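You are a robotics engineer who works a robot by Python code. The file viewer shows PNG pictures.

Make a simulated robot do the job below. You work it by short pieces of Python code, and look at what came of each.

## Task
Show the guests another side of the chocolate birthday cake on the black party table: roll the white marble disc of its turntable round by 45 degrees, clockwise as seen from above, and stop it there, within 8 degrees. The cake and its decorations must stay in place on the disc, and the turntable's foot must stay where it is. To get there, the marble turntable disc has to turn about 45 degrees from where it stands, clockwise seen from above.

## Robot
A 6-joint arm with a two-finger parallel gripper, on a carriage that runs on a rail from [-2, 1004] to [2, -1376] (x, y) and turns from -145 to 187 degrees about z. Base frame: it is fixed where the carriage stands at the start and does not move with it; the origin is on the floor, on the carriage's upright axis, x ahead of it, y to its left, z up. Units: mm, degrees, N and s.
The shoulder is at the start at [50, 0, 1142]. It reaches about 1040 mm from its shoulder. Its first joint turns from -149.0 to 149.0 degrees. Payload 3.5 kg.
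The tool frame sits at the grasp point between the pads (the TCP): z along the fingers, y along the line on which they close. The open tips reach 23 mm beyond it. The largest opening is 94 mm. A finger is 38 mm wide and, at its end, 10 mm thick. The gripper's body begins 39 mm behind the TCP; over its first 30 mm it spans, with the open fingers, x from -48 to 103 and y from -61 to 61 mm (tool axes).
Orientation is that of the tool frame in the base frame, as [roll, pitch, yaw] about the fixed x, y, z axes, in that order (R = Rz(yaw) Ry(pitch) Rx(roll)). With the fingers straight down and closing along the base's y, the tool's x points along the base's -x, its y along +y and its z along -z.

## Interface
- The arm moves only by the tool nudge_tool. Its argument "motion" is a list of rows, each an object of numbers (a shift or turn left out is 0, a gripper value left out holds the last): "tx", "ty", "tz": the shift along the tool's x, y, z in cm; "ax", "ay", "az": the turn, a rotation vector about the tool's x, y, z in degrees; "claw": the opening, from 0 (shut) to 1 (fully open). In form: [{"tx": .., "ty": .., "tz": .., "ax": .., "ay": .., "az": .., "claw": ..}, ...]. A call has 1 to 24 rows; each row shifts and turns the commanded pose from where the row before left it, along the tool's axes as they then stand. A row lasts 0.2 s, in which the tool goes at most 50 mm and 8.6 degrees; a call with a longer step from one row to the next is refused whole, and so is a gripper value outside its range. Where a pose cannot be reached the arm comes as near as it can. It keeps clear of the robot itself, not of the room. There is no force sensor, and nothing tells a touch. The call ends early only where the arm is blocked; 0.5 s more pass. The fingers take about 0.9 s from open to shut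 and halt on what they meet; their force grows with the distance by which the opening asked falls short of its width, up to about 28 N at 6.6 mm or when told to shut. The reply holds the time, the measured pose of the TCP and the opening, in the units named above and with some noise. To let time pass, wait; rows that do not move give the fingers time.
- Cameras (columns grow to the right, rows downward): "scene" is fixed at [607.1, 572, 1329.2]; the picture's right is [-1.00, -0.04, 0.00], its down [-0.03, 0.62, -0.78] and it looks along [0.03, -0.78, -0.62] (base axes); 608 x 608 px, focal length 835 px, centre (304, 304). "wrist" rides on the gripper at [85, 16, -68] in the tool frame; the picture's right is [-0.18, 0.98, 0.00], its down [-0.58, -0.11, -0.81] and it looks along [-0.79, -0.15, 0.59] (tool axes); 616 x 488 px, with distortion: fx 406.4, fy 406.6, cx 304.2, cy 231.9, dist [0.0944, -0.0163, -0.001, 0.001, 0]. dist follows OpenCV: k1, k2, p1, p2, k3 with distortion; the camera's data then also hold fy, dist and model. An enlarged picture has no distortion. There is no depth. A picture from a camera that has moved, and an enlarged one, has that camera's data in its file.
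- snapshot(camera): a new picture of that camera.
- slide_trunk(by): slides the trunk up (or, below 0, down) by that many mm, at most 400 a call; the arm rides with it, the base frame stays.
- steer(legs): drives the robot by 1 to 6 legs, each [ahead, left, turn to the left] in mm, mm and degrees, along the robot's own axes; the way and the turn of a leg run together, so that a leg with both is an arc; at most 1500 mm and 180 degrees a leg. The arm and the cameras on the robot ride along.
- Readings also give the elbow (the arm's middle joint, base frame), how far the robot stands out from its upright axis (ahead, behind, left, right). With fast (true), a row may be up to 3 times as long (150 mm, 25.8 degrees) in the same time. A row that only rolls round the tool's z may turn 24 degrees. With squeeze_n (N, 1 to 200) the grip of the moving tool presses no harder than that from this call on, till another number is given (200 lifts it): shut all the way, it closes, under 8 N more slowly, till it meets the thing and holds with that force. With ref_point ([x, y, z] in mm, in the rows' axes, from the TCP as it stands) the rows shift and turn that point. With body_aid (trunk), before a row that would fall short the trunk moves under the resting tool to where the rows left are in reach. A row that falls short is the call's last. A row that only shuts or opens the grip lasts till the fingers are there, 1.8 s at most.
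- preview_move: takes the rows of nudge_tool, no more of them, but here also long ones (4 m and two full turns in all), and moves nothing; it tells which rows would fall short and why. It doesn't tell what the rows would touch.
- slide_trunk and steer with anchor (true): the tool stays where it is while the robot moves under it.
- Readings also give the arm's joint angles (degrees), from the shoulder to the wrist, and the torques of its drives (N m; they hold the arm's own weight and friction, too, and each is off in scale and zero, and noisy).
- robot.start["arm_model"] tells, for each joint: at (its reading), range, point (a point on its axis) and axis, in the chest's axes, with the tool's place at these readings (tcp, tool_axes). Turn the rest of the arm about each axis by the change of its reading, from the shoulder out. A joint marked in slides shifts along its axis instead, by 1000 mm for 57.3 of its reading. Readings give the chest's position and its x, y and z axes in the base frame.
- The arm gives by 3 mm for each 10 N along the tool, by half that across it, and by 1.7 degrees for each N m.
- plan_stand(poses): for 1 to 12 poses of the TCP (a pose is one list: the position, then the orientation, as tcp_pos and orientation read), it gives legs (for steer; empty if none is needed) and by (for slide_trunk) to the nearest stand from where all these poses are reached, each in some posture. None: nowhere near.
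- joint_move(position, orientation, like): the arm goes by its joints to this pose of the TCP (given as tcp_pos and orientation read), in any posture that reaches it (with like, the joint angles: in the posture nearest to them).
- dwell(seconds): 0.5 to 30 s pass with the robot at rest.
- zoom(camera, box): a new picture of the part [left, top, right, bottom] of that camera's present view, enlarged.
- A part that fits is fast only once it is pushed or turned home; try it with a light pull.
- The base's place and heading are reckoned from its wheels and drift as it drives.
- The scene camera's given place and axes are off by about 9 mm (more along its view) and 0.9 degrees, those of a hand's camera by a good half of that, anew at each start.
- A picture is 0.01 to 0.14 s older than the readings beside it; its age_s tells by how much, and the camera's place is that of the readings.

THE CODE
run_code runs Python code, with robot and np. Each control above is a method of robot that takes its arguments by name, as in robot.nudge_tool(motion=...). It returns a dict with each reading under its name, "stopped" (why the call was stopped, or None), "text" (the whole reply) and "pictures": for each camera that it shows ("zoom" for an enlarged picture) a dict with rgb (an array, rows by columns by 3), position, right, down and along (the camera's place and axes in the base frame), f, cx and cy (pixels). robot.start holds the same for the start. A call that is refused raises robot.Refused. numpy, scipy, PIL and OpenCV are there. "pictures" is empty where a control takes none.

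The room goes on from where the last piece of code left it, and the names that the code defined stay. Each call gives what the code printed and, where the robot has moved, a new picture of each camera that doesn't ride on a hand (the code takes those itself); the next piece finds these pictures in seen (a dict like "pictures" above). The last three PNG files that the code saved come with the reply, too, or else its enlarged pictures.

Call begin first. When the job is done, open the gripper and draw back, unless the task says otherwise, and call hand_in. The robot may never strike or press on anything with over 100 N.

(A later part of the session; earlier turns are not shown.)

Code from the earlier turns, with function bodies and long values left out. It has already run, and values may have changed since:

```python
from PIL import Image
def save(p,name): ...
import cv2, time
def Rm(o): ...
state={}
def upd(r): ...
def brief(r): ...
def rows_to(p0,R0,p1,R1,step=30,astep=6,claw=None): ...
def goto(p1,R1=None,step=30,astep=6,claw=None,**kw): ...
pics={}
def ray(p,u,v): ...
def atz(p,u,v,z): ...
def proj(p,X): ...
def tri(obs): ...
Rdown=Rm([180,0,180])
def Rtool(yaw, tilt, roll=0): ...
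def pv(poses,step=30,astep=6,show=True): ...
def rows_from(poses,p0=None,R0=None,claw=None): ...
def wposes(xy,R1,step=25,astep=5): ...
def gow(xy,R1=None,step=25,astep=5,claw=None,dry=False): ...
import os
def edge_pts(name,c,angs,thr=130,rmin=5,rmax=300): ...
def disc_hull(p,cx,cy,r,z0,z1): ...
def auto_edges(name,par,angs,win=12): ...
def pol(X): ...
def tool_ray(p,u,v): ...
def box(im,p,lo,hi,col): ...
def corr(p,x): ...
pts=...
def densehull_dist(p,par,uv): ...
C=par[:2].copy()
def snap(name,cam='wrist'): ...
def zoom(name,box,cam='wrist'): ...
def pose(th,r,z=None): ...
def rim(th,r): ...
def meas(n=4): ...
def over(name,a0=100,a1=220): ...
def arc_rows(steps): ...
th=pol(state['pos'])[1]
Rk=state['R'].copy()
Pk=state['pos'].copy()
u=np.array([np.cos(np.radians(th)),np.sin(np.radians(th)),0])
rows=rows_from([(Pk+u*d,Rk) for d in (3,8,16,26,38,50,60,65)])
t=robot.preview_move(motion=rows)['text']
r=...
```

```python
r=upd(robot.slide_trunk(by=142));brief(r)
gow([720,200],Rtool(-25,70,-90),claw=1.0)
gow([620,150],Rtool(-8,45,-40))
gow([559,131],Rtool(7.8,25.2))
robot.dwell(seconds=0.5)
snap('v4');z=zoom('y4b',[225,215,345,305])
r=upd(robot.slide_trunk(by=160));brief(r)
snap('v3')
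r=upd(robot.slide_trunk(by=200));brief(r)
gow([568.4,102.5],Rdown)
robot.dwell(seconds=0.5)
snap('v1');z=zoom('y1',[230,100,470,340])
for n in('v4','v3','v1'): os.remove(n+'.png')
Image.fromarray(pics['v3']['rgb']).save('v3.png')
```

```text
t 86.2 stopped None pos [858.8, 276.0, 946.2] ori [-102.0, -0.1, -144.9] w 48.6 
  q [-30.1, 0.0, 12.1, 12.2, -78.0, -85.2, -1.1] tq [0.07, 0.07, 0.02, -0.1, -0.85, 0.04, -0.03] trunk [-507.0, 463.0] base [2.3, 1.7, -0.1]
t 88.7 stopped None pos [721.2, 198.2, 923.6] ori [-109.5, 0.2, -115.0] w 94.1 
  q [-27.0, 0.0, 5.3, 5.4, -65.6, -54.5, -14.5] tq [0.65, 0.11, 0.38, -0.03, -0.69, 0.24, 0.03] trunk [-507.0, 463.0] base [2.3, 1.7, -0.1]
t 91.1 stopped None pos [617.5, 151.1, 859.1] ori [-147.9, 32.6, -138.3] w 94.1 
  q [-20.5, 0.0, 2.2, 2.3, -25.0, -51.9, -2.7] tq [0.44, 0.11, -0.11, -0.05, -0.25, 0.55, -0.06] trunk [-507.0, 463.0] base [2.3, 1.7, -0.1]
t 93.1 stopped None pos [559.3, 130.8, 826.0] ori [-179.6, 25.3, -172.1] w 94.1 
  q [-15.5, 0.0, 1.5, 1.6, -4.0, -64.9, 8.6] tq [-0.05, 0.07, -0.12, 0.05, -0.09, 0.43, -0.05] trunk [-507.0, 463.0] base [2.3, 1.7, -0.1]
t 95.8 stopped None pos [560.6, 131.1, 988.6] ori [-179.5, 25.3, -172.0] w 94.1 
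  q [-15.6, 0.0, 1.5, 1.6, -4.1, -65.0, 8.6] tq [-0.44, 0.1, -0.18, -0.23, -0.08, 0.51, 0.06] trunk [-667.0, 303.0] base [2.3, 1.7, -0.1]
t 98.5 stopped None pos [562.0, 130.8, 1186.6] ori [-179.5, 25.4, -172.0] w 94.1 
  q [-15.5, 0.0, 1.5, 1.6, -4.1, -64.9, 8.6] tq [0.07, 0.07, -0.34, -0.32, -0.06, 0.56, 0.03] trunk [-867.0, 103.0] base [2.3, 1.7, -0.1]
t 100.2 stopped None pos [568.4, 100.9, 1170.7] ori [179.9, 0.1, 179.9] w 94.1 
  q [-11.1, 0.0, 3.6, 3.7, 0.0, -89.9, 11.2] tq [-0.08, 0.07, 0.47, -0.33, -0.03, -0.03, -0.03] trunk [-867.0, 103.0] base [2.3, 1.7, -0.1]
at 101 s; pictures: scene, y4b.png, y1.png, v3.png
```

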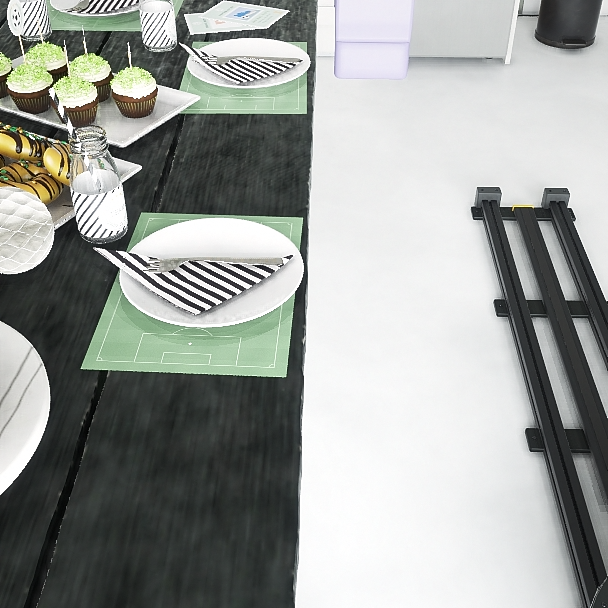

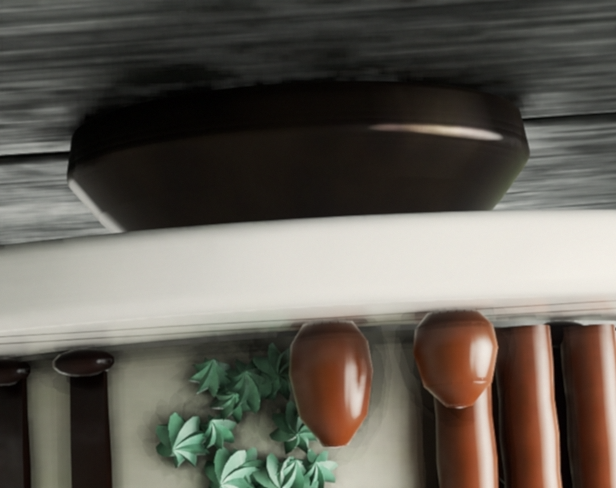

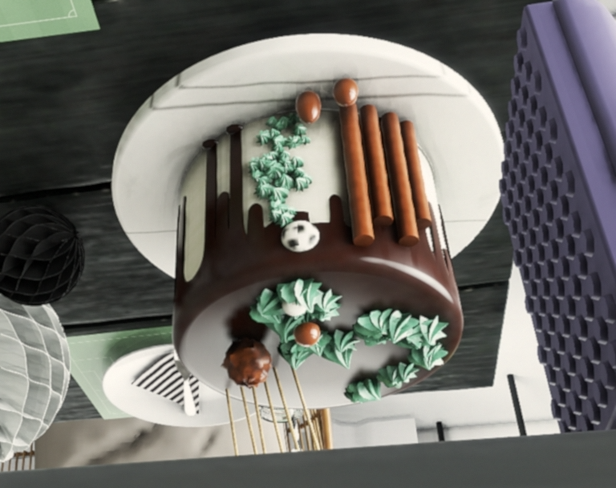

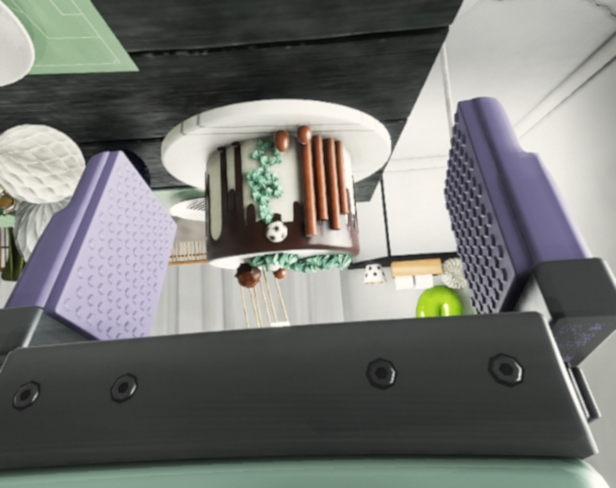

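```python
for nm,b,a in [('ball',pts['ball'],[('y1',346,92),('v3',304,134),('y4b',456,358)]),
               ('football',pts['foot'],[('y1',300,236),('v3',277,232)]),
               ('ball2',[('z1',196,149),('z2',165,254)],[('y1',308,107),('v3',282,141),('y4b',331,382)]),
               ('topball',[('z1',253,353),('z2',232,435)],[('y1',307,334),('v3',280,273)])]:
    B=tri(b)[0];A=tri(a)[0];print(nm,pol(B),round(B[2],1),'->',pol(A),round(A[2],1),'turn',round(pol(A)[1]-pol(B)[1],1))
for n,uvs in [('z4b',[(66,190),(526,160)]),('y4b',[(68,178),(529,150)])]:
    o_=[]
    for uv in uvs:
        o,d=ray(pics[n],*uv); t=((C-o[:2])@d[:2])/(d[:2]@d[:2]); o_.append(o+t*d)
    print(n,'foot mid',np.round(np.mean(o_,0),1))
a=zoom('szB',[0,300,200,500],'scene');robot.dwell(seconds=5);b=zoom('szC',[0,300,200,500],'scene')
def rimcols(p):
    g=cv2.cvtColor(p['rgb'],cv2.COLOR_RGB2GRAY);return [int(np.argmax(g[v]<110)) for v in (80,120,260,300,500,540,580)]
print(rimcols(pics['sz0']),rimcols(b))
Image.fromarray(np.hstack([pics['sz0']['rgb'][:,:250],a['rgb'][:,:250],b['rgb'][:,:250]])).save('cmp.png')
os.remove('szB.png');os.remove('szC.png')
```

```text
ball (123.6, 206.3) 822.2 -> (121.9, 161.8) 820.5 turn -44.5
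football (100.5, 223.8) 923.2 -> (99.0, 179.4) 923.5 turn -44.4
ball2 (112.5, 216.5) 827.6 -> (110.1, 173.4) 823.3 turn -43.1
topball (52.6, 225.4) 965.2 -> (49.7, 182.7) 963.5 turn -42.7
z4b foot mid [973.   96.7 761.7]
y4b foot mid [973.   96.1 761. ]
[31, 82, 5, 153, 80, 50, 13] [31, 83, 150, 153, 80, 50, 13]
at 106 s; pictures: scene, cmp.png
```

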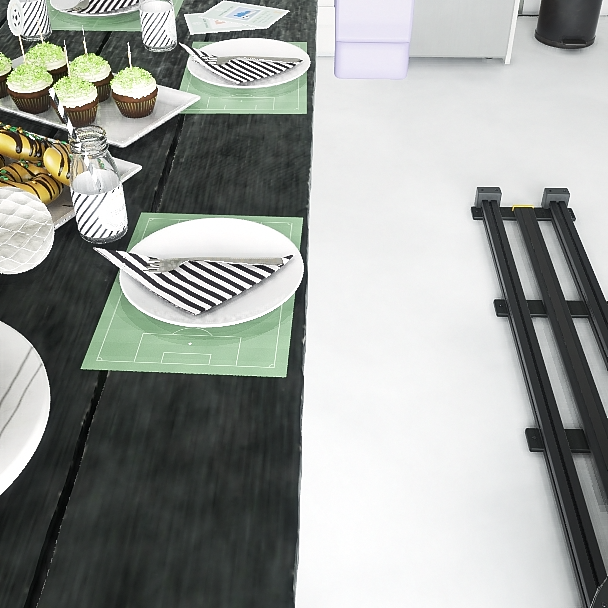

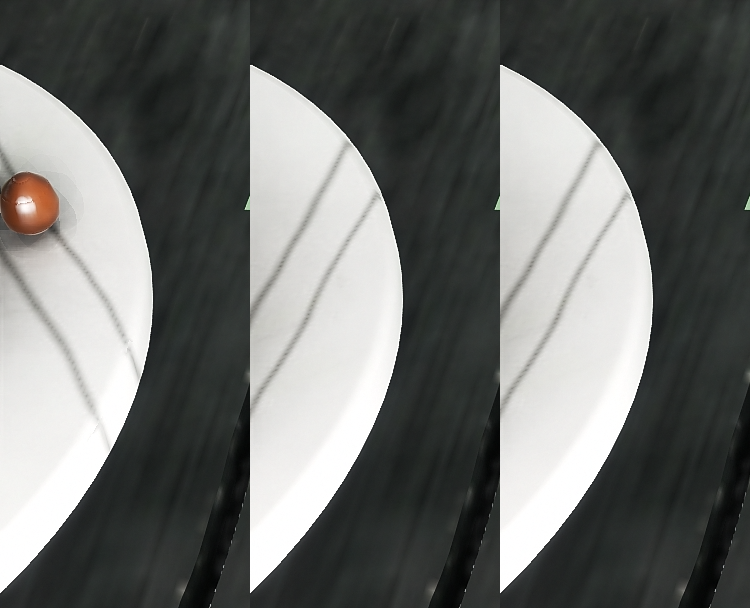

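Request:
hand_in()

```text
Handed in.
```

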